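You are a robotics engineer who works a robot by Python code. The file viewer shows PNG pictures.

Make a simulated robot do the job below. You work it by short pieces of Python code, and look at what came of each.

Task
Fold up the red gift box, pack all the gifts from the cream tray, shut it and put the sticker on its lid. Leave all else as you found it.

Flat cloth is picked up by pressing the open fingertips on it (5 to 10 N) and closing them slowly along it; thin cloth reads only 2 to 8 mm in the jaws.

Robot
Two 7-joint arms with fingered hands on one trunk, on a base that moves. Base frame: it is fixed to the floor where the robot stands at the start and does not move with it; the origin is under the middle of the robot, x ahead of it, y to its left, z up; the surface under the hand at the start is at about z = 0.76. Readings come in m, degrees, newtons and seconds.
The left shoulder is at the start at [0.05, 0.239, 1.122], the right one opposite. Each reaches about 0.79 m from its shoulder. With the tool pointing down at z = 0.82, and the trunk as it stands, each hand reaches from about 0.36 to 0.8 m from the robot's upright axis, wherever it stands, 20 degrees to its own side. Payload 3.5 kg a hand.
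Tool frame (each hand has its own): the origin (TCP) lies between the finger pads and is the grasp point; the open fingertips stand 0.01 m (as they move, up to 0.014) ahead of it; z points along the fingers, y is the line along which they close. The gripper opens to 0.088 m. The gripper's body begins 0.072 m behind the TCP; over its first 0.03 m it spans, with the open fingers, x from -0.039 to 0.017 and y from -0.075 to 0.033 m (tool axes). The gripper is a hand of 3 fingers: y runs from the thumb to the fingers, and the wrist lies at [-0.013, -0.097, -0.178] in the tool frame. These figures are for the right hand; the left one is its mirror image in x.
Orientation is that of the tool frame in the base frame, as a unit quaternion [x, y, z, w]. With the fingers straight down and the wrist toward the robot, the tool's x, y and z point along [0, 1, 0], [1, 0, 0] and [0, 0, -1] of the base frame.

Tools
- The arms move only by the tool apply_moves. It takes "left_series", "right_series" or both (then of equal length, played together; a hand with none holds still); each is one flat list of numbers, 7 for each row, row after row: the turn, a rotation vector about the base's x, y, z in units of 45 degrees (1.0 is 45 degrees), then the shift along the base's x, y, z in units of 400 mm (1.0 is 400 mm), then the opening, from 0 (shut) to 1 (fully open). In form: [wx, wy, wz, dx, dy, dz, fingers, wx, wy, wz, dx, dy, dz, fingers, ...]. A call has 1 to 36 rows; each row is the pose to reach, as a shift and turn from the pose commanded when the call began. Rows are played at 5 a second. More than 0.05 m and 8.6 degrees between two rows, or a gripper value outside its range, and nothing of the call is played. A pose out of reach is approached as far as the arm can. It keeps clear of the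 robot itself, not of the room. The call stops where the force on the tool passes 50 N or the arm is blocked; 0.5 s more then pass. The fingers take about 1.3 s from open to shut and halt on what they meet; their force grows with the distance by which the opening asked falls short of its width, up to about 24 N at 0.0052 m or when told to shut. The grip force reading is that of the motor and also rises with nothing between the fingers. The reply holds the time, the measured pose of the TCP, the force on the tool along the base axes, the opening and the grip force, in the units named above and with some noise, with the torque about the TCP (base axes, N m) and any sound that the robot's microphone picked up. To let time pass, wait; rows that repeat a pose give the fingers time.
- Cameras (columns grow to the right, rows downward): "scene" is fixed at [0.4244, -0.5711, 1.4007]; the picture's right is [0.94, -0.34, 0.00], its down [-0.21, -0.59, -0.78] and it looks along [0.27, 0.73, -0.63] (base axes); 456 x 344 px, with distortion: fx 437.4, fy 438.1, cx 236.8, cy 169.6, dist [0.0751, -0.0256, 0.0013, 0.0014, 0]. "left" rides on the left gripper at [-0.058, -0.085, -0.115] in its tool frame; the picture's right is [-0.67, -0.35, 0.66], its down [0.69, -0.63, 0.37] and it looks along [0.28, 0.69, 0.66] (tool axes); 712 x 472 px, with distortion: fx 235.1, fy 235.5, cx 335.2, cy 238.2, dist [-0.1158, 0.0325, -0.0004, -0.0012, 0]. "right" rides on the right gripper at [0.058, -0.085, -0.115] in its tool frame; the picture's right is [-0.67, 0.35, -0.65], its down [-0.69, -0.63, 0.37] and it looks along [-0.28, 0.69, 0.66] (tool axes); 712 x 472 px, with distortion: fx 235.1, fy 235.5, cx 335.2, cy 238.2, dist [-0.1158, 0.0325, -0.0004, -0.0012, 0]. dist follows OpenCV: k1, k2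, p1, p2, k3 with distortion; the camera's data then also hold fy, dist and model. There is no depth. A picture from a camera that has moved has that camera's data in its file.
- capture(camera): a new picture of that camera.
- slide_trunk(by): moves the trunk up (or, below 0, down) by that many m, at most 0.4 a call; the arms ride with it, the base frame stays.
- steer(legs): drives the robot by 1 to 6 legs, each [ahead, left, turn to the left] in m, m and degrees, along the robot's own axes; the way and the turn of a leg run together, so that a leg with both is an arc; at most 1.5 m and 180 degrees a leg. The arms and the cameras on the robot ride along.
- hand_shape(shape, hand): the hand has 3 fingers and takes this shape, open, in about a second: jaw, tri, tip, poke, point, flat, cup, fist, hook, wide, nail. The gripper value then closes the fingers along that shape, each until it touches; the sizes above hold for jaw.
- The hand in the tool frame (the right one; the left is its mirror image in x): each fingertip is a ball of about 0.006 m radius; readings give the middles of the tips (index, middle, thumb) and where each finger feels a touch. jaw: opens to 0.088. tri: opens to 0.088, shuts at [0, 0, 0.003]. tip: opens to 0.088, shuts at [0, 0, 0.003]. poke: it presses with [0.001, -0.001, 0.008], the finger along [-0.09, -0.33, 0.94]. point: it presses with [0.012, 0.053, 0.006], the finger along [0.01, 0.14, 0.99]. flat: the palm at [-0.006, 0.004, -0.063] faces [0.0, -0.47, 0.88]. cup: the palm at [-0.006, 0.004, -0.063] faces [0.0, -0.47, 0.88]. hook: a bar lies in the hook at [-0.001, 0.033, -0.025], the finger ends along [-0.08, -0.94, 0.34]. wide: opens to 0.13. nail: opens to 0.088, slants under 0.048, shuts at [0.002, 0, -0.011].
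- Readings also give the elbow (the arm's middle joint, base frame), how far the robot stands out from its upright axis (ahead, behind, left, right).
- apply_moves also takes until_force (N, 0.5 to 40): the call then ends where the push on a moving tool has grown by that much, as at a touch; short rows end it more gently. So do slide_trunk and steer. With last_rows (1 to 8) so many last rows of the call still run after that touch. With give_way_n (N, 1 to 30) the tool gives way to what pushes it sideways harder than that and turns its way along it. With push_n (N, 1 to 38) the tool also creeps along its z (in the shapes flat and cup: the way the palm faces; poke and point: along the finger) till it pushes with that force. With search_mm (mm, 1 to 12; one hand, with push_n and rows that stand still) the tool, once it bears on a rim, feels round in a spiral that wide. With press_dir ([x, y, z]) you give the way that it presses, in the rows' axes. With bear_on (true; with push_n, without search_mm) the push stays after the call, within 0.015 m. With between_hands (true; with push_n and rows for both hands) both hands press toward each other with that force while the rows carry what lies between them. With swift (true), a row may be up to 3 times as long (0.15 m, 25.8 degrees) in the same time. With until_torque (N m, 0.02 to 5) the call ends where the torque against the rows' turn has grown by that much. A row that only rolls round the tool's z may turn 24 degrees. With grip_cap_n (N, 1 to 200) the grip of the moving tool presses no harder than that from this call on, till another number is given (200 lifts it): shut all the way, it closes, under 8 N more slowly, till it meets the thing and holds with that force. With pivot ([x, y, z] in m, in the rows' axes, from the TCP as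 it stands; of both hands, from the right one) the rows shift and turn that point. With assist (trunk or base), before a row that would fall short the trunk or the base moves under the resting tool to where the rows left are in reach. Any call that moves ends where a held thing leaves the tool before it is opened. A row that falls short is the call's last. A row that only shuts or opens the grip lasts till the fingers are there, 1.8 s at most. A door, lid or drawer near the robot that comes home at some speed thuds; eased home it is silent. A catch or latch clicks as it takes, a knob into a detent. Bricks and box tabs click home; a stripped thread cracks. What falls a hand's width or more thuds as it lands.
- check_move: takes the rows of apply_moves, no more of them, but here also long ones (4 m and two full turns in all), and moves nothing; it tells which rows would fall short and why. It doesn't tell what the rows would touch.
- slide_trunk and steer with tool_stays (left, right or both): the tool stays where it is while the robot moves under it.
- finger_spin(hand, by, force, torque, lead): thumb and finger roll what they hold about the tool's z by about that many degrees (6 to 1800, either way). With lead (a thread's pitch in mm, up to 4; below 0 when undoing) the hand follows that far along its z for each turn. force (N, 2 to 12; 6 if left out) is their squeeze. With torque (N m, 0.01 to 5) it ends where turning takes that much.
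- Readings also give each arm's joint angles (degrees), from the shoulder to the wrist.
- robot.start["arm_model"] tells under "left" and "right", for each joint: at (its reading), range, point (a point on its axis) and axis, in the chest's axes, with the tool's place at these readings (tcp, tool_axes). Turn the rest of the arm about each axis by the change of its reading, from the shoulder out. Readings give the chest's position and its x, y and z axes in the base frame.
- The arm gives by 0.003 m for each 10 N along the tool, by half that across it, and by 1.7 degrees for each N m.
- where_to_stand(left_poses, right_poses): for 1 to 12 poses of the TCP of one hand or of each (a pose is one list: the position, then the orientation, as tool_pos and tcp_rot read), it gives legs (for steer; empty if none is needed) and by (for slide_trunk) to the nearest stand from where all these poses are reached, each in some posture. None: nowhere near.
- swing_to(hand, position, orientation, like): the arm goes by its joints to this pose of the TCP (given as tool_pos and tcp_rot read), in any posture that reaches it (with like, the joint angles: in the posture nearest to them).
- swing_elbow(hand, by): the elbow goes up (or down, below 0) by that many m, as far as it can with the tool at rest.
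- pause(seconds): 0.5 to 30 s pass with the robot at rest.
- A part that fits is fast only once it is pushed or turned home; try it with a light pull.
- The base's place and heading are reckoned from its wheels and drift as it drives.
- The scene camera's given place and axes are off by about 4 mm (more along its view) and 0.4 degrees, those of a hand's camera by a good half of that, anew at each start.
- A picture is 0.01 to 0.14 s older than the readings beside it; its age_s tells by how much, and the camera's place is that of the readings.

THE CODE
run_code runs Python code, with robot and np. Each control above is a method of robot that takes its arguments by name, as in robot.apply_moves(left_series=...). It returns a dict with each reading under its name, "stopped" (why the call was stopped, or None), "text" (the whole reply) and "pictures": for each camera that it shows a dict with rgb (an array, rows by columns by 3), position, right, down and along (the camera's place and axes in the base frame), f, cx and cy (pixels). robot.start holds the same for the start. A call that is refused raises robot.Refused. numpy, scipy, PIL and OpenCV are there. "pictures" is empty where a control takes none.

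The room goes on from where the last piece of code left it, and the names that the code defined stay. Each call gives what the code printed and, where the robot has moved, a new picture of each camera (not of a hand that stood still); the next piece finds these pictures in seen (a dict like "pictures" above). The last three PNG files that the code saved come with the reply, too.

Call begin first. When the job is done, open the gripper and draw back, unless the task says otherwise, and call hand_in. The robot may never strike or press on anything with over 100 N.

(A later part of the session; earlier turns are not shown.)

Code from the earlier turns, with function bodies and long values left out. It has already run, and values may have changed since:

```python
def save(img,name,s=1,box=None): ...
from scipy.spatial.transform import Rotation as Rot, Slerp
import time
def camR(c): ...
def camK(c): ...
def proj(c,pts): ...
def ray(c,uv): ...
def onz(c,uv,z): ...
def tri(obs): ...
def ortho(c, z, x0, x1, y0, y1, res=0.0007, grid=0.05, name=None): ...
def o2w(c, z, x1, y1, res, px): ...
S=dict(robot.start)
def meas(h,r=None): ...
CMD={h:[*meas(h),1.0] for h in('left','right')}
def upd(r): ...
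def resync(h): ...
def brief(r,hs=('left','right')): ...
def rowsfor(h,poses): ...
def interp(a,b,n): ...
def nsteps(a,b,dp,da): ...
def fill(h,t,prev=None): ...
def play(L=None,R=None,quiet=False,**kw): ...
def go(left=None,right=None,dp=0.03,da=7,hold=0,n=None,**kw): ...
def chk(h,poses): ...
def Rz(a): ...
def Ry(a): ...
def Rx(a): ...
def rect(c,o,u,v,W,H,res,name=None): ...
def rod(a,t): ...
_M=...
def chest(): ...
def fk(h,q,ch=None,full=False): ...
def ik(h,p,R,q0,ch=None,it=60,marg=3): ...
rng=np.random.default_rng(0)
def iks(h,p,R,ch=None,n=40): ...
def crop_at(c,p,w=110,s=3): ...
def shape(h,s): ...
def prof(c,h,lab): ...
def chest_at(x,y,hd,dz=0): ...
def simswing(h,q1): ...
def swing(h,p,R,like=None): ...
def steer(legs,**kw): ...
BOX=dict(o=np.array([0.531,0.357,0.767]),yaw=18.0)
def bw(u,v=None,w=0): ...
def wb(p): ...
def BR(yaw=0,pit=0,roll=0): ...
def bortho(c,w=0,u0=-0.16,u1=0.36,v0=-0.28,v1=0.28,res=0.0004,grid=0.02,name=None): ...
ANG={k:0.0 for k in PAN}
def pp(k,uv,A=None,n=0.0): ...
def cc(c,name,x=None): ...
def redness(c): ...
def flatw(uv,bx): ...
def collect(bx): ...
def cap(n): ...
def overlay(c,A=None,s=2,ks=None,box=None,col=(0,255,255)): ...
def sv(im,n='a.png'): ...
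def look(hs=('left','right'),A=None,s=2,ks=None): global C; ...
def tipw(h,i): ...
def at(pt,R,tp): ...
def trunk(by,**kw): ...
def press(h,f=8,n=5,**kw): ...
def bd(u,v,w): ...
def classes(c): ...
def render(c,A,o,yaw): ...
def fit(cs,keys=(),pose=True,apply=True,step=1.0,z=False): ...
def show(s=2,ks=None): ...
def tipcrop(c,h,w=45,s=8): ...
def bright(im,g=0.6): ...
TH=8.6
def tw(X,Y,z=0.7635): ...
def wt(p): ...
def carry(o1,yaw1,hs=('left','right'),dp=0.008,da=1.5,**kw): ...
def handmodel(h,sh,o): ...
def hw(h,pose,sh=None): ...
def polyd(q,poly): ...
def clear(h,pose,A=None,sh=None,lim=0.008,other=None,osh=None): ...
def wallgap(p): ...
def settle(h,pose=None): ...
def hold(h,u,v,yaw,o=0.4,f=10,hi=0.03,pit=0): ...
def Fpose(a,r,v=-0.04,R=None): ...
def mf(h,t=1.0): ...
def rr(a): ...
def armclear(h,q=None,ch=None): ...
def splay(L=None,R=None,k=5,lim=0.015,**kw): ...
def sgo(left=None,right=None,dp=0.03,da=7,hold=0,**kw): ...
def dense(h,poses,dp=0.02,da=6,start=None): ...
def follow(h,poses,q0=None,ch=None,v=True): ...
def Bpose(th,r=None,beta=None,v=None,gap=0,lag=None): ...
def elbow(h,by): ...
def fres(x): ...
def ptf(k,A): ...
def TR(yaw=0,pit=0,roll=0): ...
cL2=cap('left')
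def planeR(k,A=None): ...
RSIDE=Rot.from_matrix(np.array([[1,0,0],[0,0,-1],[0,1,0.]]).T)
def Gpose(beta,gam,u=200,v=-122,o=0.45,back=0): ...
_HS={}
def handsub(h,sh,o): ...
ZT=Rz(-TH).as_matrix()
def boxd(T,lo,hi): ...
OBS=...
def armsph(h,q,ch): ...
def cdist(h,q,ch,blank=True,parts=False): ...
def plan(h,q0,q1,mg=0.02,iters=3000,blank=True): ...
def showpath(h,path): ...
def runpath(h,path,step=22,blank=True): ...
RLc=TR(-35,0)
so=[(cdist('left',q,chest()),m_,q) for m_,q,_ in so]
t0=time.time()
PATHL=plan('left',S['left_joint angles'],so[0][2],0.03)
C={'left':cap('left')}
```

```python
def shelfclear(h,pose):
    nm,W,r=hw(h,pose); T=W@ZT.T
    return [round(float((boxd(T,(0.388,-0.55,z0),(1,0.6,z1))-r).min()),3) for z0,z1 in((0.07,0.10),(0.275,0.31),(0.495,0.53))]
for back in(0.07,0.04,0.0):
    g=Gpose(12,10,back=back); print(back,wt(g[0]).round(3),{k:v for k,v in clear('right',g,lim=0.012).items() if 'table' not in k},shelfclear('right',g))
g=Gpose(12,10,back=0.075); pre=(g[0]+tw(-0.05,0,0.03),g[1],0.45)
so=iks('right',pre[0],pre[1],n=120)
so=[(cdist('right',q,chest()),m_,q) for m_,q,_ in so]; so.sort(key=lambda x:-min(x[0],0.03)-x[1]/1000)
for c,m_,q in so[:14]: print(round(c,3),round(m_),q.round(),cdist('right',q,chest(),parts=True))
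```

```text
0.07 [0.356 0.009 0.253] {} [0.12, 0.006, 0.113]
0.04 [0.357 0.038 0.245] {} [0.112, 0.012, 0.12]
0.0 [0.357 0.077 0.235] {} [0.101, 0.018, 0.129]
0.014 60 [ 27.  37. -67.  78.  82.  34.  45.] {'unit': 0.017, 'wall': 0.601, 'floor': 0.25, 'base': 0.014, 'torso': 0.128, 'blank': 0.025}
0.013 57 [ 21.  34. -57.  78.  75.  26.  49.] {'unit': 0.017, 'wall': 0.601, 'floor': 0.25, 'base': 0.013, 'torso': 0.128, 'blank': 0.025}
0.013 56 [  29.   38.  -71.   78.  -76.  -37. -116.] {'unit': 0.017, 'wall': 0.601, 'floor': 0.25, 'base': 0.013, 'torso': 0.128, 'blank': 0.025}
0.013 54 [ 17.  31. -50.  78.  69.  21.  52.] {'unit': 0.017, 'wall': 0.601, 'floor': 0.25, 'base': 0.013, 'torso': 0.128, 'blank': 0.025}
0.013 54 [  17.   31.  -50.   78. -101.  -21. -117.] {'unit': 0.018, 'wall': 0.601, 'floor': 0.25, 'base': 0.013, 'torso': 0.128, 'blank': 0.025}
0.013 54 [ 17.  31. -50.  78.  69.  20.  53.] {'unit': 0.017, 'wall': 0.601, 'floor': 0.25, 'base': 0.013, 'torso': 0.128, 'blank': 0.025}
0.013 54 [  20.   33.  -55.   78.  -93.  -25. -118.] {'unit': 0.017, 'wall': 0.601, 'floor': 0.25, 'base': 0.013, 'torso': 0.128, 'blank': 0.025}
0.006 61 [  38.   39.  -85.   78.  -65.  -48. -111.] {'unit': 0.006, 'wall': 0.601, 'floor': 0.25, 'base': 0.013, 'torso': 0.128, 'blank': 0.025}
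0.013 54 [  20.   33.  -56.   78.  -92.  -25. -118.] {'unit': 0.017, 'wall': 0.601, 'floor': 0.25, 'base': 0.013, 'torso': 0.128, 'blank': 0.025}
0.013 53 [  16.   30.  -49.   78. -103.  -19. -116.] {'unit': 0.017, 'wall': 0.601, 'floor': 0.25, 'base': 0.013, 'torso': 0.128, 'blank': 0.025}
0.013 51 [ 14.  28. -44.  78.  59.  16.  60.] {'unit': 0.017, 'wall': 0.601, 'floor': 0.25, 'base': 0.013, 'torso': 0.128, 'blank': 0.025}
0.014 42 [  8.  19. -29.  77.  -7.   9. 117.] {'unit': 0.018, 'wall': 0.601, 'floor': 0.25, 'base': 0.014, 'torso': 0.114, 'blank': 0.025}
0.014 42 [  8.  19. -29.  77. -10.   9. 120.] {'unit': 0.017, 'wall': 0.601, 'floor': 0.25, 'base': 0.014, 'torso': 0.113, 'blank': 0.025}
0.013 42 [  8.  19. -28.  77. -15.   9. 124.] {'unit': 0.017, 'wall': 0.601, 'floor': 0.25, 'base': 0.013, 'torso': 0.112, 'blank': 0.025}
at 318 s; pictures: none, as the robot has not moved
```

```python
go(right=(None,None,0.45),quiet=True)
g=Gpose(7,10,u=196,back=0.075); pre=(g[0]+tw(-0.04,0,0.07),g[1],0.45)
qg,_=ik('right',pre[0],pre[1],[21,34,-57,78,75,26,49]); print(qg.round(),cdist('right',qg,chest(),parts=True))
t0=time.time(); best=None
for i in range(3):
    pth=plan('right',S['right_joint angles'],qg,0.025,iters=1500)
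    if pth is not None:
        L=sum(np.abs(b-a).max() for a,b in zip(pth[:-1],pth[1:]))
        if best is None or L<best[0]: best=(L,pth)
print(time.time()-t0); PATHR=best[1]; showpath('right',PATHR)
```

```text
[ 18.  36. -55.  85.  77.  27.  47.] {'unit': 0.015, 'wall': 0.602, 'floor': 0.28, 'base': 0.03, 'torso': 0.123, 'blank': 0.037}
4.009974718093872
[ 159   61  -90   73  161 -129   85] tcp [0.53 0.03 1.  ] elb [ 0.4  -0.22  1.08] {'unit': 0.144, 'wall': 0.53, 'floor': 0.955, 'base': 0.668, 'torso': 0.176, 'blank': 0.627}
[ 154   57  -93   74  159 -123   84] tcp [0.53 0.05 0.95] elb [ 0.42 -0.2   1.07] {'unit': 0.138, 'wall': 0.496, 'floor': 0.926, 'base': 0.658, 'torso': 0.176, 'blank': 0.573}
[ 150   53  -95   75  156 -117   84] tcp [0.53 0.08 0.89] elb [ 0.43 -0.18  1.05] {'unit': 0.1, 'wall': 0.466, 'floor': 0.867, 'base': 0.646, 'torso': 0.18, 'blank': 0.515}
[138  65 -46  73 129 -69  59] tcp [0.55 0.11 1.19] elb [ 0.44 -0.25  1.02] {'unit': 0.093, 'wall': 0.486, 'floor': 0.911, 'base': 0.631, 'torso': 0.228, 'blank': 0.605}
[127  78   2  71 101 -20  34] tcp [ 0.48 -0.28  1.46] elb [ 0.41 -0.33  0.99] {'unit': 0.053, 'wall': 0.84, 'floor': 0.891, 'base': 0.618, 'torso': 0.279, 'blank': 0.61}
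[116  90  52  69  73  29   8] tcp [ 0.19 -0.72  1.29] elb [ 0.36 -0.4   0.97] {'unit': 0.033, 'wall': 0.884, 'floor': 0.874, 'base': 0.607, 'torso': 0.308, 'blank': 0.622}
[94 97 40 62 59 23  4] tcp [ 0.35 -0.61  1.4 ] elb [ 0.34 -0.42  0.95] {'unit': 0.031, 'wall': 0.9, 'floor': 0.861, 'base': 0.598, 'torso': 0.316, 'blank': 0.623}
[ 72 104  28  55  45  17   1] tcp [ 0.55 -0.54  1.37] elb [ 0.32 -0.43  0.96] {'unit': 0.047, 'wall': 0.91, 'floor': 0.862, 'base': 0.6, 'torso': 0.315, 'blank': 0.633}
[ 49 110  15  47  31  11  -2] tcp [ 0.7  -0.55  1.25] elb [ 0.31 -0.43  0.97] {'unit': 0.066, 'wall': 0.912, 'floor': 0.872, 'base': 0.609, 'torso': 0.309, 'blank': 0.645}
[ 34 104  35  48  40   6 -10] tcp [ 0.71 -0.58  1.2 ] elb [ 0.31 -0.44  0.94] {'unit': 0.042, 'wall': 0.919, 'floor': 0.852, 'base': 0.592, 'torso': 0.321, 'blank': 0.632}
[ 18  98  54  49  49   1 -17] tcp [ 0.69 -0.64  1.15] elb [ 0.3  -0.46  0.91] {'unit': 0.026, 'wall': 0.928, 'floor': 0.833, 'base': 0.576, 'torso': 0.329, 'blank': 0.626}
[  3  91  74  50  59  -3 -25] tcp [ 0.63 -0.72  1.11] elb [ 0.27 -0.48  0.89] {'unit': 0.033, 'wall': 0.94, 'floor': 0.819, 'base': 0.565, 'torso': 0.333, 'blank': 0.628}
[ 0 73 58 51 40 -4  3] tcp [ 0.6  -0.79  0.83] elb [ 0.22 -0.49  0.8 ] {'unit': 0.024, 'wall': 0.946, 'floor': 0.734, 'base': 0.512, 'torso': 0.327, 'blank': 0.602}
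[-2 55 42 53 22 -5 30] tcp [ 0.5  -0.78  0.55] elb [ 0.16 -0.47  0.73] {'unit': 0.039, 'wall': 0.933, 'floor': 0.53, 'base': 0.449, 'torso': 0.288, 'blank': 0.576}
[-5 36 26 54  2 -6 58] tcp [ 0.34 -0.66  0.32] elb [ 0.09 -0.42  0.66] {'unit': 0.046, 'wall': 0.9, 'floor': 0.302, 'base': 0.355, 'torso': 0.218, 'blank': 0.521}
[-9 35 21 58 -2  2 58] tcp [ 0.33 -0.62  0.31] elb [ 0.07 -0.42  0.67] {'unit': 0.052, 'wall': 0.9, 'floor': 0.293, 'base': 0.352, 'torso': 0.212, 'blank': 0.494}
[-12  34  17  62  -6  10  59] tcp [ 0.32 -0.57  0.3 ] elb [ 0.05 -0.41  0.68] {'unit': 0.022, 'wall': 0.9, 'floor': 0.284, 'base': 0.323, 'torso': 0.206, 'blank': 0.468}
[-16  33  12  66 -10  18  59] tcp [ 0.29 -0.51  0.29] elb [ 0.03 -0.41  0.69] {'unit': 0.029, 'wall': 0.899, 'floor': 0.279, 'base': 0.283, 'torso': 0.201, 'blank': 0.446}
[-8 37 -6 65  8 12 61] tcp [ 0.3  -0.41  0.24] elb [ 0.07 -0.41  0.66] {'unit': 0.015, 'wall': 0.898, 'floor': 0.222, 'base': 0.214, 'torso': 0.207, 'blank': 0.347}
[  0  41 -25  63  26   7  63] tcp [ 0.29 -0.34  0.2 ] elb [ 0.12 -0.41  0.65] {'unit': 0.029, 'wall': 0.897, 'floor': 0.179, 'base': 0.16, 'torso': 0.217, 'blank': 0.266}
[  9  45 -44  61  45   1  65] tcp [ 0.25 -0.3   0.18] elb [ 0.16 -0.4   0.64] {'unit': 0.064, 'wall': 0.879, 'floor': 0.15, 'base': 0.127, 'torso': 0.231, 'blank': 0.23}
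[ 12  42 -47  69  55  10  59] tcp [ 0.27 -0.18  0.21] elb [ 0.16 -0.39  0.63] {'unit': 0.043, 'wall': 0.781, 'floor': 0.178, 'base': 0.044, 'torso': 0.21, 'blank': 0.122}
[ 15  39 -51  77  66  18  53] tcp [ 0.29 -0.08  0.26] elb [ 0.17 -0.37  0.62] {'unit': 0.026, 'wall': 0.681, 'floor': 0.225, 'base': 0.024, 'torso': 0.164, 'blank': 0.1}
[ 18  36 -55  85  77  27  47] tcp [0.31 0.   0.32] elb [ 0.17 -0.35  0.6 ] {'unit': 0.015, 'wall': 0.602, 'floor': 0.28, 'base': 0.03, 'torso': 0.123, 'blank': 0.037}
at 320 s; pictures: scene, right
```

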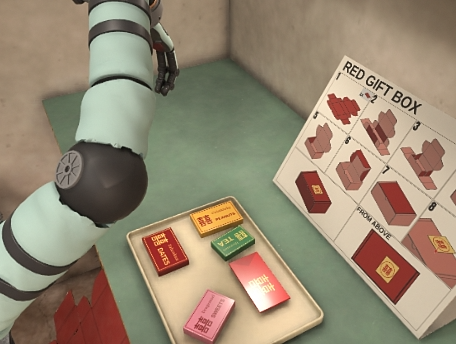

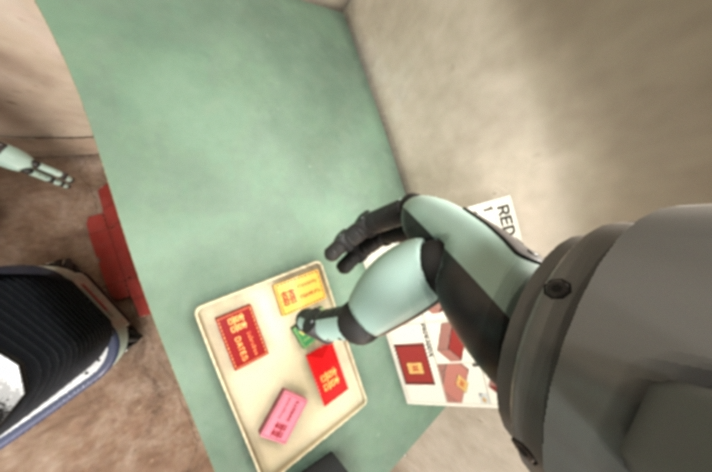

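```python
OBS+=[((-1,-2,1.28),(1.5,1,2)),((-1,-2,0),(1.5,-0.85,2))]
def smooth(h,path,mg,n=250,blank=True):
    ch=chest(); wgt=np.array([1,1,.7,.7,.35,.35,.2])
    def free(a,b):
        k=int(np.abs((b-a)*wgt).max()/3)+1
        return all(cdist(h,a+(b-a)*t,ch,blank)>mg for t in np.linspace(0,1,k+1)[1:])
    for _ in range(n):
        if len(path)<3: break
        s1,s2=sorted(rng.uniform(0,len(path)-1,2)); i,j=int(s1),int(s2)
        if i==j: continue
        a=path[i]+(path[i+1]-path[i])*(s1-i); b=path[j]+(path[j+1]-path[j])*(s2-j)
        if free(a,b): path=path[:i+1]+[a,b]+path[j+1:]
    out=[path[0]];i=0
    while i<len(path)-1:
        j=len(path)-1
        while j>i+1 and not free(path[i],path[j]): j-=1
        out.append(path[j]); i=j
    return out
qm,_=ik('right',tw(0.26,-0.17,0.42),Rz(10)*pre[1],qg); print(qm.round(),cdist('right',qm,chest(),parts=True))
t0=time.time(); cands=[]
for i in range(4):
    pth=plan('right',S['right_joint angles'],qm,0.03,iters=1500)
    if pth is not None:
        pth=smooth('right',pth,0.027,120); cands.append((sum(np.linalg.norm(b-a) for a,b in zip(pth[:-1],pth[1:])),pth))
    if time.time()-t0>60: break
cands.sort(key=lambda x:x[0]); print(time.time()-t0,[round(c[0]) for c in cands]); PATHR=cands[0][1]; showpath('right',PATHR+[qg])
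```

```text
[  4.  73. -59. 107.  52.  41.  70.] {'unit': 0.059, 'wall': 0.779, 'floor': 0.383, 'base': 0.115, 'torso': 0.192, 'blank': 0.233}
4.5958521366119385 [392, 436, 688, 690]
[ 138   81  -82   65  129 -110   72] tcp [ 0.7  -0.16  0.92] elb [ 0.42 -0.32  1.  ] {'unit': -0.001, 'wall': 0.712, 'floor': 0.9, 'base': 0.625, 'torso': 0.271, 'blank': 0.616}
[112  97 -76  58  93 -85  59] tcp [ 0.74 -0.46  0.82] elb [ 0.38 -0.4   0.95] {'unit': -0.01, 'wall': 0.885, 'floor': 0.808, 'base': 0.598, 'torso': 0.314, 'blank': 0.613}
[ 86 114 -70  50  57 -60  45] tcp [ 0.62 -0.75  0.9 ] elb [ 0.3  -0.44  0.96] {'unit': 0.044, 'wall': 0.915, 'floor': 0.868, 'base': 0.607, 'torso': 0.315, 'blank': 0.645}
[ 68 118 -76  63  70 -35  53] tcp [ 0.63 -0.71  0.79] elb [ 0.29 -0.45  0.97] {'unit': 0.007, 'wall': 0.917, 'floor': 0.767, 'base': 0.615, 'torso': 0.311, 'blank': 0.656}
[ 51 123 -82  75  84 -11  61] tcp [ 0.57 -0.67  0.69] elb [ 0.28 -0.44  0.99] {'unit': -0.02, 'wall': 0.914, 'floor': 0.672, 'base': 0.626, 'torso': 0.301, 'blank': 0.667}
[ 33 129 -88  88  98  15  69] tcp [ 0.49 -0.65  0.65] elb [ 0.28 -0.43  1.02] {'unit': -0.018, 'wall': 0.904, 'floor': 0.633, 'base': 0.638, 'torso': 0.287, 'blank': 0.674}
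[ 28 124 -87  89  96  10  64] tcp [ 0.43 -0.65  0.59] elb [ 0.29 -0.44  1.  ] {'unit': -0.021, 'wall': 0.91, 'floor': 0.573, 'base': 0.591, 'torso': 0.299, 'blank': 0.651}
[ 23 119 -87  90  94   5  59] tcp [ 0.36 -0.65  0.54] elb [ 0.29 -0.44  0.97] {'unit': -0.021, 'wall': 0.916, 'floor': 0.52, 'base': 0.542, 'torso': 0.31, 'blank': 0.626}
[ 18 114 -87  91  93   0  54] tcp [ 0.28 -0.65  0.5 ] elb [ 0.29 -0.45  0.95] {'unit': 0.02, 'wall': 0.923, 'floor': 0.479, 'base': 0.498, 'torso': 0.32, 'blank': 0.613}
[ 17 113 -86  91  92   0  54] tcp [ 0.27 -0.64  0.49] elb [ 0.29 -0.46  0.94] {'unit': 0.022, 'wall': 0.924, 'floor': 0.471, 'base': 0.49, 'torso': 0.321, 'blank': 0.607}
[ 16 112 -86  92  91   0  53] tcp [ 0.27 -0.63  0.49] elb [ 0.29 -0.46  0.94] {'unit': 0.026, 'wall': 0.925, 'floor': 0.463, 'base': 0.481, 'torso': 0.323, 'blank': 0.602}
[ 16 111 -85  92  90   0  53] tcp [ 0.26 -0.63  0.48] elb [ 0.29 -0.46  0.93] {'unit': 0.028, 'wall': 0.926, 'floor': 0.455, 'base': 0.472, 'torso': 0.324, 'blank': 0.597}
[ 12  99 -77  97  78  14  59] tcp [ 0.25 -0.47  0.39] elb [ 0.27 -0.48  0.87] {'unit': 0.037, 'wall': 0.938, 'floor': 0.362, 'base': 0.321, 'torso': 0.335, 'blank': 0.467}
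[  8  86 -68 102  65  27  64] tcp [ 0.25 -0.31  0.37] elb [ 0.25 -0.48  0.81] {'unit': 0.062, 'wall': 0.913, 'floor': 0.339, 'base': 0.174, 'torso': 0.262, 'blank': 0.321}
[  4  73 -59 107  52  41  70] tcp [ 0.26 -0.17  0.42] elb [ 0.21 -0.48  0.76] {'unit': 0.059, 'wall': 0.779, 'floor': 0.383, 'base': 0.115, 'torso': 0.192, 'blank': 0.233}
[  8  61 -58 100  60  37  63] tcp [ 0.28 -0.13  0.38] elb [ 0.19 -0.45  0.7 ] {'unit': 0.037, 'wall': 0.733, 'floor': 0.341, 'base': 0.098, 'torso': 0.187, 'blank': 0.173}
[ 13  48 -56  93  68  32  55] tcp [ 0.3  -0.07  0.34] elb [ 0.18 -0.41  0.65] {'unit': 0.022, 'wall': 0.675, 'floor': 0.305, 'base': 0.063, 'torso': 0.156, 'blank': 0.107}
[ 18  36 -55  85  77  27  47] tcp [0.31 0.   0.32] elb [ 0.17 -0.35  0.6 ] {'unit': 0.015, 'wall': 0.602, 'floor': 0.28, 'base': 0.03, 'torso': 0.123, 'blank': 0.037}
at 320 s; pictures: none, as the robot has not moved
```

```python
OBS[-2:]=[((-1,-2,1.38),(1.5,1,2)),((-1,-2,0),(1.5,-0.85,2)),((0.18,-0.8,1.25),(0.5,-0.48,1.6))]
print(cdist('right',S['right_joint angles'],chest(),parts=True))
def bestplan(h,q1,mg=0.03,n=5,blank=True):
    assert min(cdist(h,S[h+'_joint angles'],chest(),blank),cdist(h,q1,chest(),blank))>mg*0.5
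    t0=time.time(); cands=[]
    for i in range(n):
        pth=plan(h,S[h+'_joint angles'],q1,mg,iters=1500,blank=blank)
        if pth is not None:
            pth=smooth(h,pth,mg*0.9,120,blank); cands.append((sum(np.linalg.norm(b-a) for a,b in zip(pth[:-1],pth[1:])),pth))
            if len(pth)==2: break
        if time.time()-t0>60: break
    cands.sort(key=lambda x:x[0]); print(round(time.time()-t0),[round(c[0]) for c in cands]); return cands[0][1]
PATHR=bestplan('right',qm,n=8); showpath('right',PATHR)
```

```text
{'unit': 0.076, 'wall': 0.568, 'floor': 0.963, 'base': 0.676, 'torso': 0.18, 'blank': 0.655}
16 [593, 623, 735, 756]
[ 147   77  -77   80  157 -119   75] tcp [ 0.55 -0.04  0.99] elb [ 0.41 -0.3   1.03] {'unit': 0.09, 'wall': 0.621, 'floor': 0.921, 'base': 0.643, 'torso': 0.23, 'blank': 0.627}
[ 131   91  -67   87  150 -103   65] tcp [ 0.58 -0.09  0.95] elb [ 0.39 -0.37  0.99] {'unit': 0.046, 'wall': 0.676, 'floor': 0.889, 'base': 0.618, 'torso': 0.272, 'blank': 0.603}
[114 104 -56  95 143 -87  55] tcp [ 0.59 -0.15  0.93] elb [ 0.34 -0.42  0.97] {'unit': 0.042, 'wall': 0.741, 'floor': 0.875, 'base': 0.61, 'torso': 0.302, 'blank': 0.602}
[ 94 106 -34  93 126 -74  55] tcp [ 0.65 -0.18  0.96] elb [ 0.33 -0.43  0.96] {'unit': 0.045, 'wall': 0.781, 'floor': 0.869, 'base': 0.606, 'torso': 0.313, 'blank': 0.635}
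[ 74 109 -12  92 109 -62  54] tcp [ 0.68 -0.22  1.02] elb [ 0.32 -0.43  0.97] {'unit': 0.035, 'wall': 0.811, 'floor': 0.869, 'base': 0.606, 'torso': 0.312, 'blank': 0.64}
[ 54 111  11  90  91 -49  54] tcp [ 0.7  -0.24  1.09] elb [ 0.31 -0.43  0.97] {'unit': 0.059, 'wall': 0.818, 'floor': 0.874, 'base': 0.611, 'torso': 0.308, 'blank': 0.646}
[ 38 110  30  87  77 -43  53] tcp [ 0.71 -0.27  1.14] elb [ 0.31 -0.44  0.97] {'unit': 0.064, 'wall': 0.839, 'floor': 0.87, 'base': 0.607, 'torso': 0.31, 'blank': 0.644}
[ 23 108  48  83  62 -37  52] tcp [ 0.7  -0.32  1.18] elb [ 0.31 -0.44  0.96] {'unit': 0.063, 'wall': 0.868, 'floor': 0.867, 'base': 0.604, 'torso': 0.312, 'blank': 0.644}
[  7 107  67  79  46 -31  52] tcp [ 0.69 -0.37  1.22] elb [ 0.3  -0.44  0.96] {'unit': 0.064, 'wall': 0.905, 'floor': 0.865, 'base': 0.603, 'torso': 0.314, 'blank': 0.646}
[  4  96  71  80  42 -35  37] tcp [ 0.68 -0.49  1.16] elb [ 0.28 -0.47  0.91] {'unit': 0.045, 'wall': 0.936, 'floor': 0.832, 'base': 0.576, 'torso': 0.33, 'blank': 0.633}
[  2  84  76  81  39 -38  22] tcp [ 0.64 -0.6   1.09] elb [ 0.25 -0.48  0.86] {'unit': 0.032, 'wall': 0.945, 'floor': 0.79, 'base': 0.547, 'torso': 0.335, 'blank': 0.62}
[ -1  73  80  82  35 -42   6] tcp [ 0.57 -0.7   1.  ] elb [ 0.21 -0.49  0.81] {'unit': 0.033, 'wall': 0.948, 'floor': 0.742, 'base': 0.517, 'torso': 0.327, 'blank': 0.608}
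[ -2  64  78  84  36 -39   3] tcp [ 0.55 -0.73  0.92] elb [ 0.19 -0.49  0.78] {'unit': 0.028, 'wall': 0.945, 'floor': 0.705, 'base': 0.491, 'torso': 0.313, 'blank': 0.597}
[ -3  55  75  85  38 -37  -1] tcp [ 0.52 -0.75  0.84] elb [ 0.16 -0.47  0.74] {'unit': 0.04, 'wall': 0.937, 'floor': 0.671, 'base': 0.465, 'torso': 0.293, 'blank': 0.585}
[ -3  46  73  87  39 -34  -4] tcp [ 0.49 -0.75  0.75] elb [ 0.13 -0.46  0.71] {'unit': 0.03, 'wall': 0.925, 'floor': 0.639, 'base': 0.423, 'torso': 0.266, 'blank': 0.574}
[ -4  45  72  87  40 -34  -4] tcp [ 0.48 -0.75  0.73] elb [ 0.12 -0.45  0.71] {'unit': 0.027, 'wall': 0.923, 'floor': 0.636, 'base': 0.419, 'torso': 0.262, 'blank': 0.574}
[ -5  44  71  87  40 -33  -4] tcp [ 0.48 -0.75  0.71] elb [ 0.11 -0.45  0.7 ] {'unit': 0.027, 'wall': 0.922, 'floor': 0.634, 'base': 0.414, 'torso': 0.257, 'blank': 0.575}
[ -6  42  70  87  41 -32  -4] tcp [ 0.47 -0.75  0.7 ] elb [ 0.1  -0.45  0.7 ] {'unit': 0.029, 'wall': 0.92, 'floor': 0.632, 'base': 0.41, 'torso': 0.253, 'blank': 0.575}
[-12  41  63  85  44 -31  -1] tcp [ 0.44 -0.74  0.63] elb [ 0.08 -0.45  0.71] {'unit': 0.034, 'wall': 0.92, 'floor': 0.609, 'base': 0.414, 'torso': 0.246, 'blank': 0.59}
[-19  39  56  84  47 -29   1] tcp [ 0.39 -0.73  0.57] elb [ 0.05 -0.45  0.73] {'unit': 0.048, 'wall': 0.92, 'floor': 0.55, 'base': 0.421, 'torso': 0.241, 'blank': 0.605}
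[-25  37  50  82  50 -27   4] tcp [ 0.33 -0.73  0.51] elb [ 0.02 -0.45  0.74] {'unit': 0.088, 'wall': 0.918, 'floor': 0.498, 'base': 0.43, 'torso': 0.236, 'blank': 0.622}
[-27  41  38  84  52 -25  13] tcp [ 0.34 -0.67  0.46] elb [ 0.03 -0.46  0.76] {'unit': 0.066, 'wall': 0.926, 'floor': 0.45, 'base': 0.447, 'torso': 0.249, 'blank': 0.605}
[-29  46  26  85  55 -23  23] tcp [ 0.33 -0.61  0.42] elb [ 0.04 -0.47  0.77] {'unit': 0.043, 'wall': 0.932, 'floor': 0.403, 'base': 0.414, 'torso': 0.26, 'blank': 0.561}
[-31  50  14  87  58 -21  33] tcp [ 0.29 -0.56  0.37] elb [ 0.05 -0.47  0.78] {'unit': 0.032, 'wall': 0.938, 'floor': 0.358, 'base': 0.367, 'torso': 0.271, 'blank': 0.528}
[-30  53   9  88  59 -20  37] tcp [ 0.28 -0.53  0.36] elb [ 0.06 -0.48  0.78] {'unit': 0.028, 'wall': 0.941, 'floor': 0.346, 'base': 0.35, 'torso': 0.276, 'blank': 0.506}
[-29  55   5  89  59 -20  41] tcp [ 0.28 -0.51  0.35] elb [ 0.07 -0.48  0.79] {'unit': 0.034, 'wall': 0.944, 'floor': 0.335, 'base': 0.335, 'torso': 0.281, 'blank': 0.481}
[-29  58   0  91  60 -19  45] tcp [ 0.27 -0.48  0.35] elb [ 0.08 -0.49  0.79] {'unit': 0.043, 'wall': 0.946, 'floor': 0.326, 'base': 0.32, 'torso': 0.286, 'blank': 0.458}
[-26  59  -5  92  60 -15  48] tcp [ 0.27 -0.45  0.34] elb [ 0.09 -0.49  0.79] {'unit': 0.038, 'wall': 0.947, 'floor': 0.317, 'base': 0.295, 'torso': 0.289, 'blank': 0.425}
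[-24  61  -9  93  59 -11  50] tcp [ 0.28 -0.42  0.33] elb [ 0.1  -0.49  0.78] {'unit': 0.036, 'wall': 0.947, 'floor': 0.312, 'base': 0.265, 'torso': 0.291, 'blank': 0.394}
[-22  62 -14  95  59  -7  53] tcp [ 0.28 -0.38  0.33] elb [ 0.11 -0.49  0.78] {'unit': 0.037, 'wall': 0.948, 'floor': 0.308, 'base': 0.234, 'torso': 0.293, 'blank': 0.365}
[-13  66 -29  99  57   9  59] tcp [ 0.28 -0.29  0.34] elb [ 0.14 -0.48  0.76] {'unit': 0.032, 'wall': 0.89, 'floor': 0.318, 'base': 0.15, 'torso': 0.266, 'blank': 0.292}
[ -5  69 -44 103  54  25  64] tcp [ 0.27 -0.21  0.38] elb [ 0.18 -0.48  0.76] {'unit': 0.043, 'wall': 0.82, 'floor': 0.347, 'base': 0.112, 'torso': 0.224, 'blank': 0.254}
[  4  73 -59 107  52  41  70] tcp [ 0.26 -0.17  0.42] elb [ 0.21 -0.48  0.76] {'unit': 0.059, 'wall': 0.779, 'floor': 0.383, 'base': 0.115, 'torso': 0.192, 'blank': 0.233}
at 320 s; pictures: none, as the robot has not moved
```

```python
OBS[-3:]=[((-1,-2,1.7),(1.5,1,2)),((-1,-2,0),(1.5,-0.8,2)),((0.18,-0.8,1.25),(0.5,-0.48,1.6))]
def status():
    for h in('left','right'): print(h,wt(meas(h)[0]).round(3),np.round(S[h+'_joint angles']),cdist(h,S[h+'_joint angles'],chest(),parts=True))
def trunk2(by,**kw):
    r=robot.slide_trunk(by=by,**kw); upd(r); resync('left'); resync('right'); print(r['stopped'],S['chest position'],S['trunk travel left (down, up)']); status()
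trunk2(0.1,tool_stays='right')
trunk2(0.1,tool_stays='right')
trunk2(0.08,tool_stays='right')
```

```text
None [-0.0125, -0.0004, 1.0114] [-0.103, 0.352]
left [0.2   0.361 0.547] [ 12.  68. -34. 113.  73. -34. -14.] {'unit': 0.113, 'wall': 0.046, 'floor': 0.54, 'base': 0.291, 'torso': 0.25, 'blank': 0.247}
right [ 0.518 -0.     1.048] [ 133.   66.  -84.   85.  142. -110.   73.] {'unit': 0.15, 'wall': 0.568, 'floor': 1.032, 'base': 0.77, 'torso': 0.241, 'blank': 0.675}
None [-0.0541, -0.0199, 1.1223] [-0.203, 0.252]
left [0.2   0.36  0.646] [ 22.  67. -53. 103.  78. -28. -17.] {'unit': 0.113, 'wall': 0.05, 'floor': 0.639, 'base': 0.378, 'torso': 0.255, 'blank': 0.325}
right [ 0.518 -0.     1.048] [111.  59. -86.  84. 126. -92.  65.] {'unit': 0.134, 'wall': 0.567, 'floor': 1.031, 'base': 0.81, 'torso': 0.27, 'blank': 0.675}
None [-0.079, -0.0334, 1.2063] [-0.283, 0.172]
left [0.199 0.36  0.727] [ 25.  64. -59.  96.  85. -28. -23.] {'unit': 0.115, 'wall': 0.062, 'floor': 0.718, 'base': 0.45, 'torso': 0.257, 'blank': 0.395}
right [ 5.180e-01 -1.000e-03  1.048e+00] [ 98.  52. -88.  79. 117. -81.  59.] {'unit': 0.142, 'wall': 0.567, 'floor': 1.031, 'base': 0.81, 'torso': 0.28, 'blank': 0.675}
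at 326 s; pictures: scene, left
```

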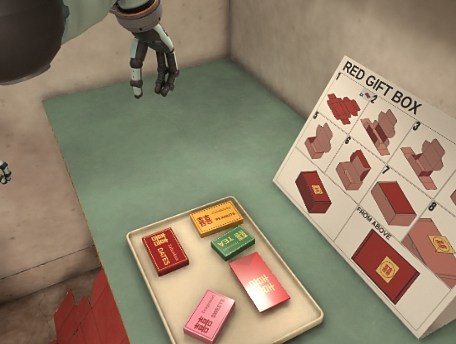

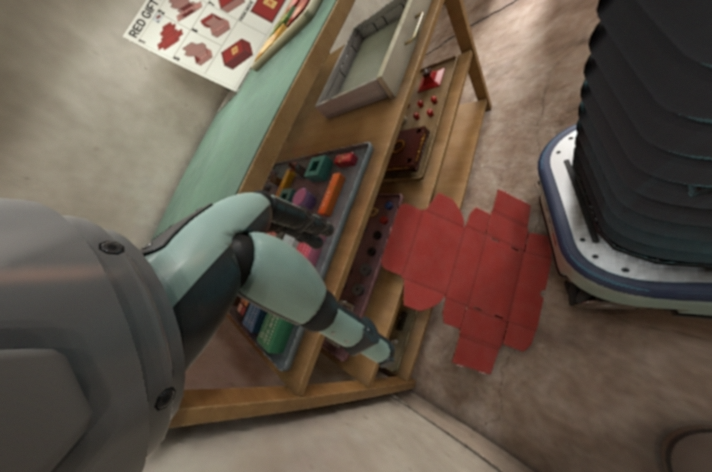

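```python
OBS[3]=((0.34,-0.40,0.50),(0.4,0.0,0.66))
RP=pre[1]
qh,_=ik('right',tw(0.25,-0.12,0.68),RP,[40,50,-59,90,60,-20,70]); print(qh.round(),cdist('right',qh,chest(),parts=True))
PATHR=bestplan('right',qh,n=4); showpath('right',PATHR)
```

```text
[-11.  42. -45.  88.  38.  14.  94.] {'unit': 0.043, 'wall': 0.725, 'floor': 0.643, 'base': 0.35, 'torso': 0.151, 'blank': 0.357}
5 [178, 181, 189, 197]
[ 84  49 -85  84 106 -67  63] tcp [0.47 0.03 0.94] elb [ 0.35 -0.27  1.21] {'unit': 0.125, 'wall': 0.554, 'floor': 0.921, 'base': 0.698, 'torso': 0.285, 'blank': 0.559}
[ 70  46 -82  89  95 -54  67] tcp [0.4  0.06 0.86] elb [ 0.34 -0.28  1.14] {'unit': 0.069, 'wall': 0.528, 'floor': 0.834, 'base': 0.596, 'torso': 0.28, 'blank': 0.469}
[ 56  42 -79  94  83 -40  71] tcp [0.31 0.09 0.81] elb [ 0.31 -0.29  1.07] {'unit': 0.028, 'wall': 0.501, 'floor': 0.78, 'base': 0.516, 'torso': 0.226, 'blank': 0.424}
[ 55  42 -79  94  82 -39  71] tcp [0.3  0.09 0.8 ] elb [ 0.3  -0.3   1.07] {'unit': 0.027, 'wall': 0.5, 'floor': 0.776, 'base': 0.51, 'torso': 0.221, 'blank': 0.422}
[ 53  42 -79  94  81 -37  72] tcp [0.3  0.09 0.8 ] elb [ 0.3  -0.3   1.06] {'unit': 0.028, 'wall': 0.498, 'floor': 0.773, 'base': 0.505, 'torso': 0.216, 'blank': 0.42}
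[ 52  41 -78  94  80 -36  72] tcp [0.29 0.09 0.79] elb [ 0.29 -0.3   1.06] {'unit': 0.03, 'wall': 0.497, 'floor': 0.769, 'base': 0.499, 'torso': 0.21, 'blank': 0.418}
[ 48  41 -77  94  77 -33  73] tcp [0.28 0.09 0.79] elb [ 0.28 -0.31  1.04] {'unit': 0.028, 'wall': 0.499, 'floor': 0.761, 'base': 0.489, 'torso': 0.205, 'blank': 0.411}
[ 44  41 -75  94  74 -29  74] tcp [0.28 0.09 0.78] elb [ 0.27 -0.32  1.03] {'unit': 0.03, 'wall': 0.501, 'floor': 0.753, 'base': 0.479, 'torso': 0.198, 'blank': 0.404}
[ 40  41 -73  94  71 -26  76] tcp [0.27 0.09 0.77] elb [ 0.26 -0.32  1.01] {'unit': 0.033, 'wall': 0.505, 'floor': 0.745, 'base': 0.47, 'torso': 0.192, 'blank': 0.398}
[ 34  41 -70  94  67 -21  78] tcp [0.27 0.08 0.76] elb [ 0.23 -0.34  1.  ] {'unit': 0.027, 'wall': 0.516, 'floor': 0.734, 'base': 0.459, 'torso': 0.186, 'blank': 0.386}
[ 29  41 -67  93  63 -17  79] tcp [0.27 0.07 0.75] elb [ 0.21 -0.35  0.99] {'unit': 0.027, 'wall': 0.531, 'floor': 0.722, 'base': 0.446, 'torso': 0.178, 'blank': 0.373}
[ 23  41 -64  92  59 -12  81] tcp [0.27 0.05 0.74] elb [ 0.19 -0.36  0.98] {'unit': 0.031, 'wall': 0.55, 'floor': 0.708, 'base': 0.433, 'torso': 0.17, 'blank': 0.361}
[ 16  41 -60  91  54  -7  84] tcp [0.27 0.02 0.72] elb [ 0.16 -0.38  0.97] {'unit': 0.036, 'wall': 0.58, 'floor': 0.691, 'base': 0.415, 'torso': 0.162, 'blank': 0.345}
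[  9  42 -56  90  49  -1  86] tcp [ 0.27 -0.01  0.71] elb [ 0.13 -0.4   0.96] {'unit': 0.029, 'wall': 0.615, 'floor': 0.674, 'base': 0.395, 'torso': 0.155, 'blank': 0.335}
[  1  42 -52  89  45   4  89] tcp [ 0.26 -0.05  0.69] elb [ 0.09 -0.41  0.96] {'unit': 0.027, 'wall': 0.656, 'floor': 0.658, 'base': 0.374, 'torso': 0.149, 'blank': 0.333}
[ -3  42 -50  89  42   7  91] tcp [ 0.26 -0.07  0.69] elb [ 0.07 -0.42  0.97] {'unit': 0.029, 'wall': 0.678, 'floor': 0.653, 'base': 0.365, 'torso': 0.149, 'blank': 0.337}
[ -7  42 -47  88  40  10  92] tcp [ 0.26 -0.09  0.68] elb [ 0.06 -0.43  0.97] {'unit': 0.035, 'wall': 0.7, 'floor': 0.648, 'base': 0.357, 'torso': 0.149, 'blank': 0.345}
[-11  42 -45  88  38  14  94] tcp [ 0.25 -0.12  0.68] elb [ 0.04 -0.43  0.97] {'unit': 0.043, 'wall': 0.725, 'floor': 0.643, 'base': 0.35, 'torso': 0.151, 'blank': 0.357}
at 326 s; pictures: none, as the robot has not moved
```

```python
runpath('right',PATHR,step=15)
for i in range(3):
    trunk2(-min(0.095,-S['trunk travel left (down, up)'][0]-0.002))
    assert min(cdist(h,S[h+'_joint angles'],chest()) for h in('left','right'))>0.015
```

```text
t=335.9 stop=None
 r p=[0.2639, -0.0829, 0.6814] F=[-0.2, -0.3, -0.5] M=[-0.01, 0.04, -0.01] op=0.0393 gf=0.0 elb=[0.1051, -0.4273, 0.9785]
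[-10.3, 43.9, -45.9, 88.9, 42.4, 14.4, 90.6] {'unit': 0.045, 'wall': 0.728, 'floor': 0.646, 'base': 0.352, 'torso': 0.153, 'blank': 0.361}
None [-0.0502, -0.0201, 1.1085] [-0.187, 0.267]
left [0.199 0.361 0.633] [ 25.  69. -56. 104.  76. -25. -15.] {'unit': 0.112, 'wall': 0.046, 'floor': 0.626, 'base': 0.366, 'torso': 0.254, 'blank': 0.314}
right [ 0.249 -0.123  0.588] [-10.  46. -45.  93.  49.  17.  82.] {'unit': 0.045, 'wall': 0.728, 'floor': 0.552, 'base': 0.261, 'torso': 0.151, 'blank': 0.292}
None [-0.01, -0.0005, 1.0009] [-0.092, 0.362]
left [0.2   0.361 0.539] [ 25.  77. -53. 115.  61. -22.   0.] {'unit': 0.113, 'wall': 0.023, 'floor': 0.532, 'base': 0.284, 'torso': 0.248, 'blank': 0.242}
right [ 0.249 -0.121  0.493] [-10.  48. -42. 100.  52.  21.  73.] {'unit': 0.049, 'wall': 0.729, 'floor': 0.459, 'base': 0.171, 'torso': 0.148, 'blank': 0.241}
None [0.0357, 0.0234, 0.8865] [-0.002, 0.452]
left [0.199 0.361 0.45 ] [ 17.  86. -39. 126.  44. -21.  16.] {'unit': 0.113, 'wall': 0.003, 'floor': 0.441, 'base': 0.215, 'torso': 0.243, 'blank': 0.184}
right [ 0.25  -0.122  0.404] [-11.  52. -39. 108.  54.  26.  64.] {'unit': 0.077, 'wall': 0.729, 'floor': 0.369, 'base': 0.092, 'torso': 0.146, 'blank': 0.201}
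Traceback (most recent call last):
  File "code66", line 5, in <module>
    assert min(cdist(h,S[h+'_joint angles'],chest()) for h in('left','right'))>0.015
           ^^^^^^^^^^^^^^^^^^^^^^^^^^^^^^^^^^^^^^^^^^^^^^^^^^^^^^^^^^^^^^^^^^^^^^^^^
AssertionError
at 341 s; pictures: scene, right, left
```

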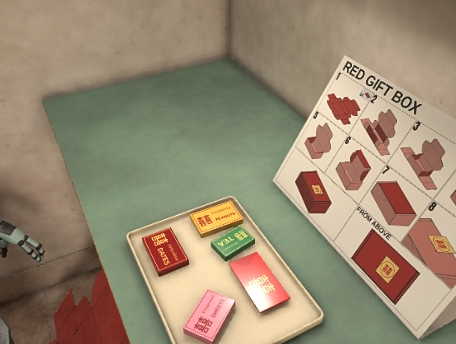

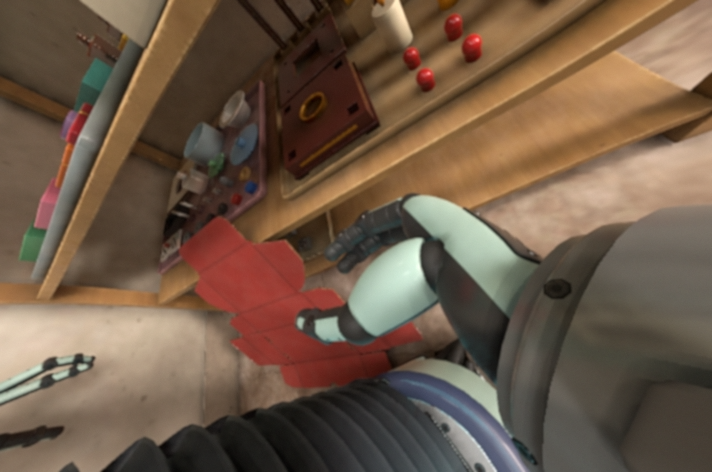

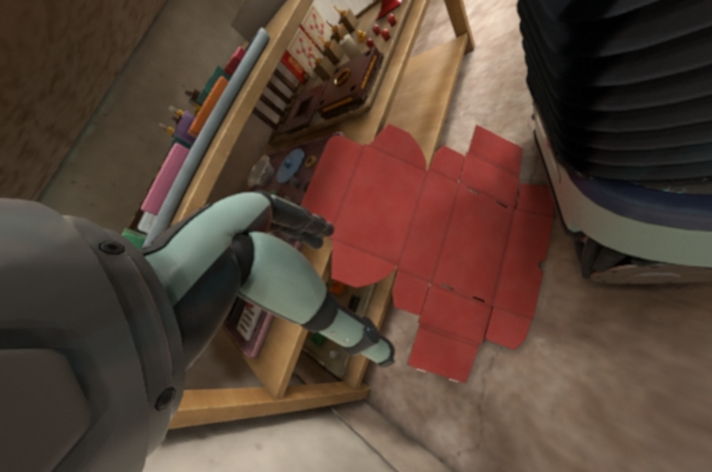

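```python
elbow('left',-0.13); status()
runpath('right',bestplan('right',qg,0.014,2),step=12)
C={h:cap(h) for h in('left','right')}
o0=BOX['o'].copy(); fit(list(C.values()),['tilt'],z=True,step=0.5); print(BOX['o']-o0)
sv(np.hstack([overlay(C[h],s=1.3) for h in ('left','right')]))
```

```text
t=342.3 stop=None
 l p=[0.1441, 0.3854, 0.448] F=[-0.2, 0.7, 0.7] M=[-0.04, 0.04, -0.01] op=0.0862 gf=0.0 elb=[-0.2177, 0.4159, 0.6846]
[-1.1, 48.3, -1.0, 124.7, 76.7, -60.2, -20.2] (0.171, 0.118)
left [0.2   0.36  0.448] [ -1.  48.  -1. 125.  77. -60. -20.] {'unit': 0.113, 'wall': 0.108, 'floor': 0.442, 'base': 0.215, 'torso': 0.244, 'blank': 0.184}
right [ 0.25  -0.121  0.402] [-10.  52. -39. 108.  54.  26.  65.] {'unit': 0.078, 'wall': 0.728, 'floor': 0.369, 'base': 0.092, 'torso': 0.145, 'blank': 0.2}
0 [51]
t=345.5 stop=None
 r p=[0.3045, 0.0493, 0.318] F=[0.4, 0.3, 0.2] M=[0.02, 0.0, 0.03] op=0.0393 gf=0.1 elb=[0.2199, -0.3259, 0.6055]
[17.3, 35.9, -54.4, 85.5, 77.2, 27.5, 46.9] {'unit': 0.017, 'wall': 0.603, 'floor': 0.282, 'base': 0.031, 'torso': 0.122, 'blank': 0.04}
fit [0.2009 0.234  0.0867] 8.87 {'tilt': 51.8} gain 2166
[-0.0004341  -0.00017485  0.01063695]
at 345 s; pictures: scene, right, a.png
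```

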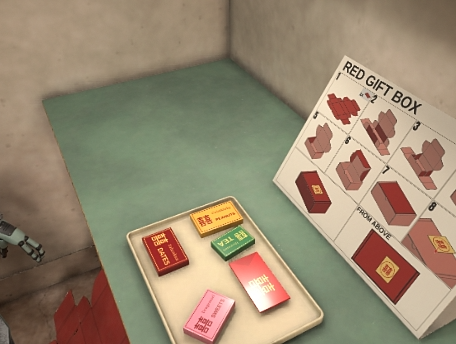

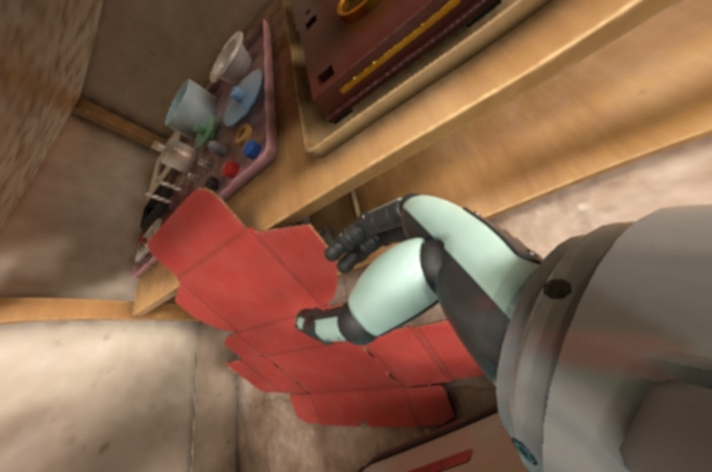

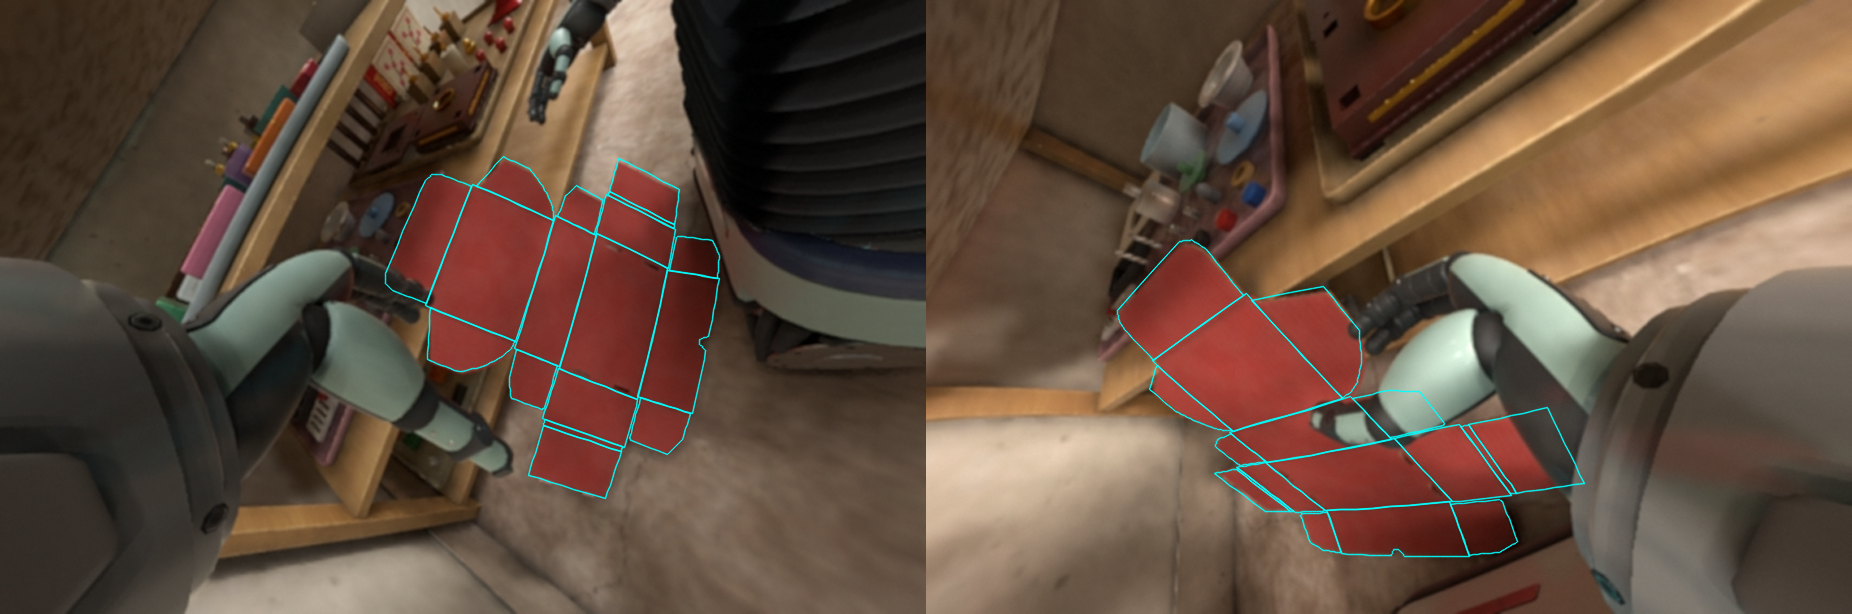

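```python
G0=Gpose(7,10,u=192,back=0.062); G1=Gpose(7,10,u=192,v=-120)
for g in(G0,G1): print(wt(g[0]).round(3),{k:v for k,v in clear('right',g,lim=0.012).items() if 'table' not in k},shelfclear('right',g))
w1=(G0[0]+tw(-0.04,-0.015,0),G0[1],0.45); w2=(G0[0]+tw(0,-0.015,0),G0[1],0.45)
print({k:v for k,v in clear('right',w1,lim=0.02).items() if 'table' not in k})
r=play(R=dense('right',[w1,w2,G0],dp=0.01),until_force=5); settle('right'); status()
C={h:cap(h) for h in('left','right')}; sv(np.hstack([overlay(C[h],s=1.3) for h in ('left','right')]))
```

```text
[0.348 0.016 0.251] {} [0.117, 0.018, 0.127]
[0.352 0.079 0.239] {} [0.104, 0.026, 0.135]
{}
t=350.7 stop=None
 r p=[0.3416, 0.0681, 0.2497] F=[-0.4, 0.3, 0.1] M=[0.02, -0.01, 0.01] op=0.0393 gf=0.1 elb=[0.2565, -0.2473, 0.583]
  right joints allow a turn about the tool's z of: [110.0, -30.0]
left [0.2   0.36  0.447] [ -1.  48.  -1. 125.  76. -60. -20.] {'unit': 0.113, 'wall': 0.106, 'floor': 0.439, 'base': 0.214, 'torso': 0.244, 'blank': 0.175}
right [0.349 0.016 0.251] [ 32.  28. -66.  58.  61.  37.  72.] {'unit': -0.01, 'wall': 0.59, 'floor': 0.217, 'base': 0.004, 'torso': 0.157, 'blank': 0.006}
at 352 s; pictures: scene, right, a.png
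```

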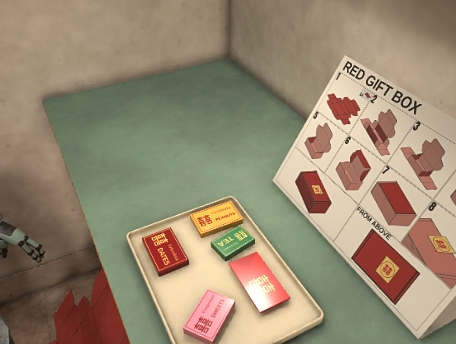

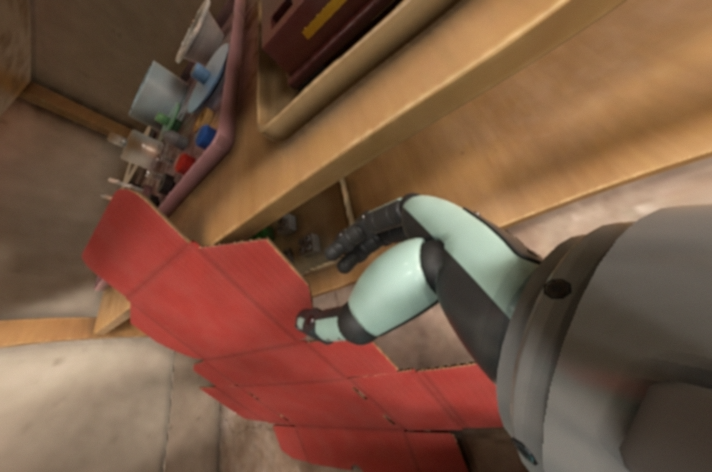

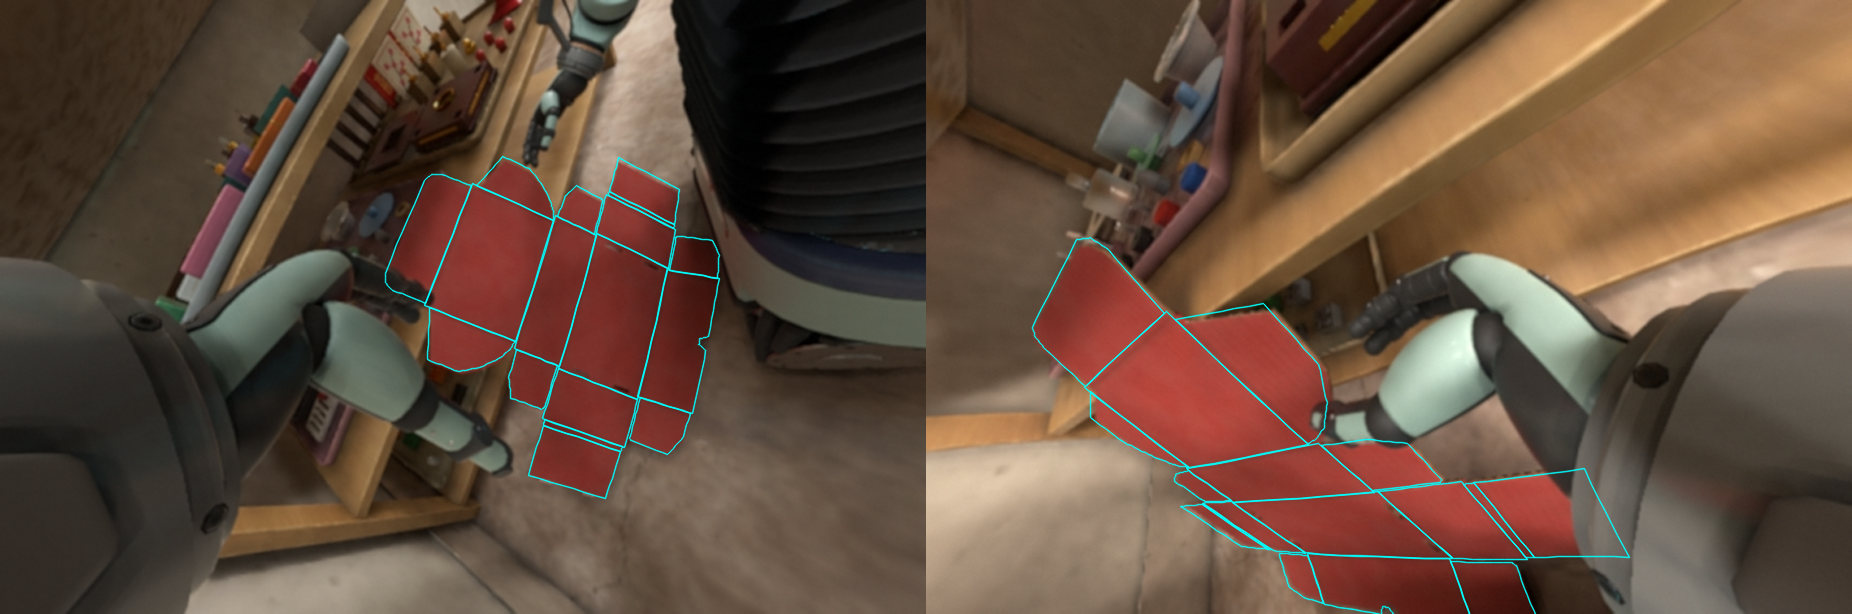

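```python
nrm=planeR('DR').apply([0,0,1])
r=go(right=(G1[0]+0.002*nrm,G1[1],0.45),dp=0.008,until_force=3)
if not r['stopped']:
    r=go(right=(None,None,0.0),n=6,hold=3); print(S['right_fingertips'])
C={h:cap(h) for h in('left','right')}; sv(np.hstack([overlay(C[h],s=1.3) for h in ('left','right')]))
```

```text
t=355.0 stop=None
 r p=[0.3363, 0.1306, 0.2396] F=[-0.1, -1.2, 0.1] M=[0.01, 0.05, 0.02] op=0.0393 gf=0.0 elb=[0.2501, -0.187, 0.5689]
  right joints allow a turn about the tool's z of: [20.0, -20.0]
t=358.2 stop=None
 r p=[0.3361, 0.1301, 0.2399] F=[-0.2, -0.7, 0.7] M=[0.01, -0.01, -0.05] op=0.0052 gf=23.9 elb=[0.2487, -0.1909, 0.5691]
  right_touch: [[0.004, 0.0035, 0.0025], [-0.0097, 0.0035, 0.0017], [0.001, 0.0014, 0.0012]] | right joints allow a turn about the tool's z of: [20.0, -20.0]
[[0.0037, 0.0071, 0.0024], [-0.0101, 0.0062, 0.0026], [0.0001, -0.0024, -0.0001]]
at 358 s; pictures: scene, right, a.png
```

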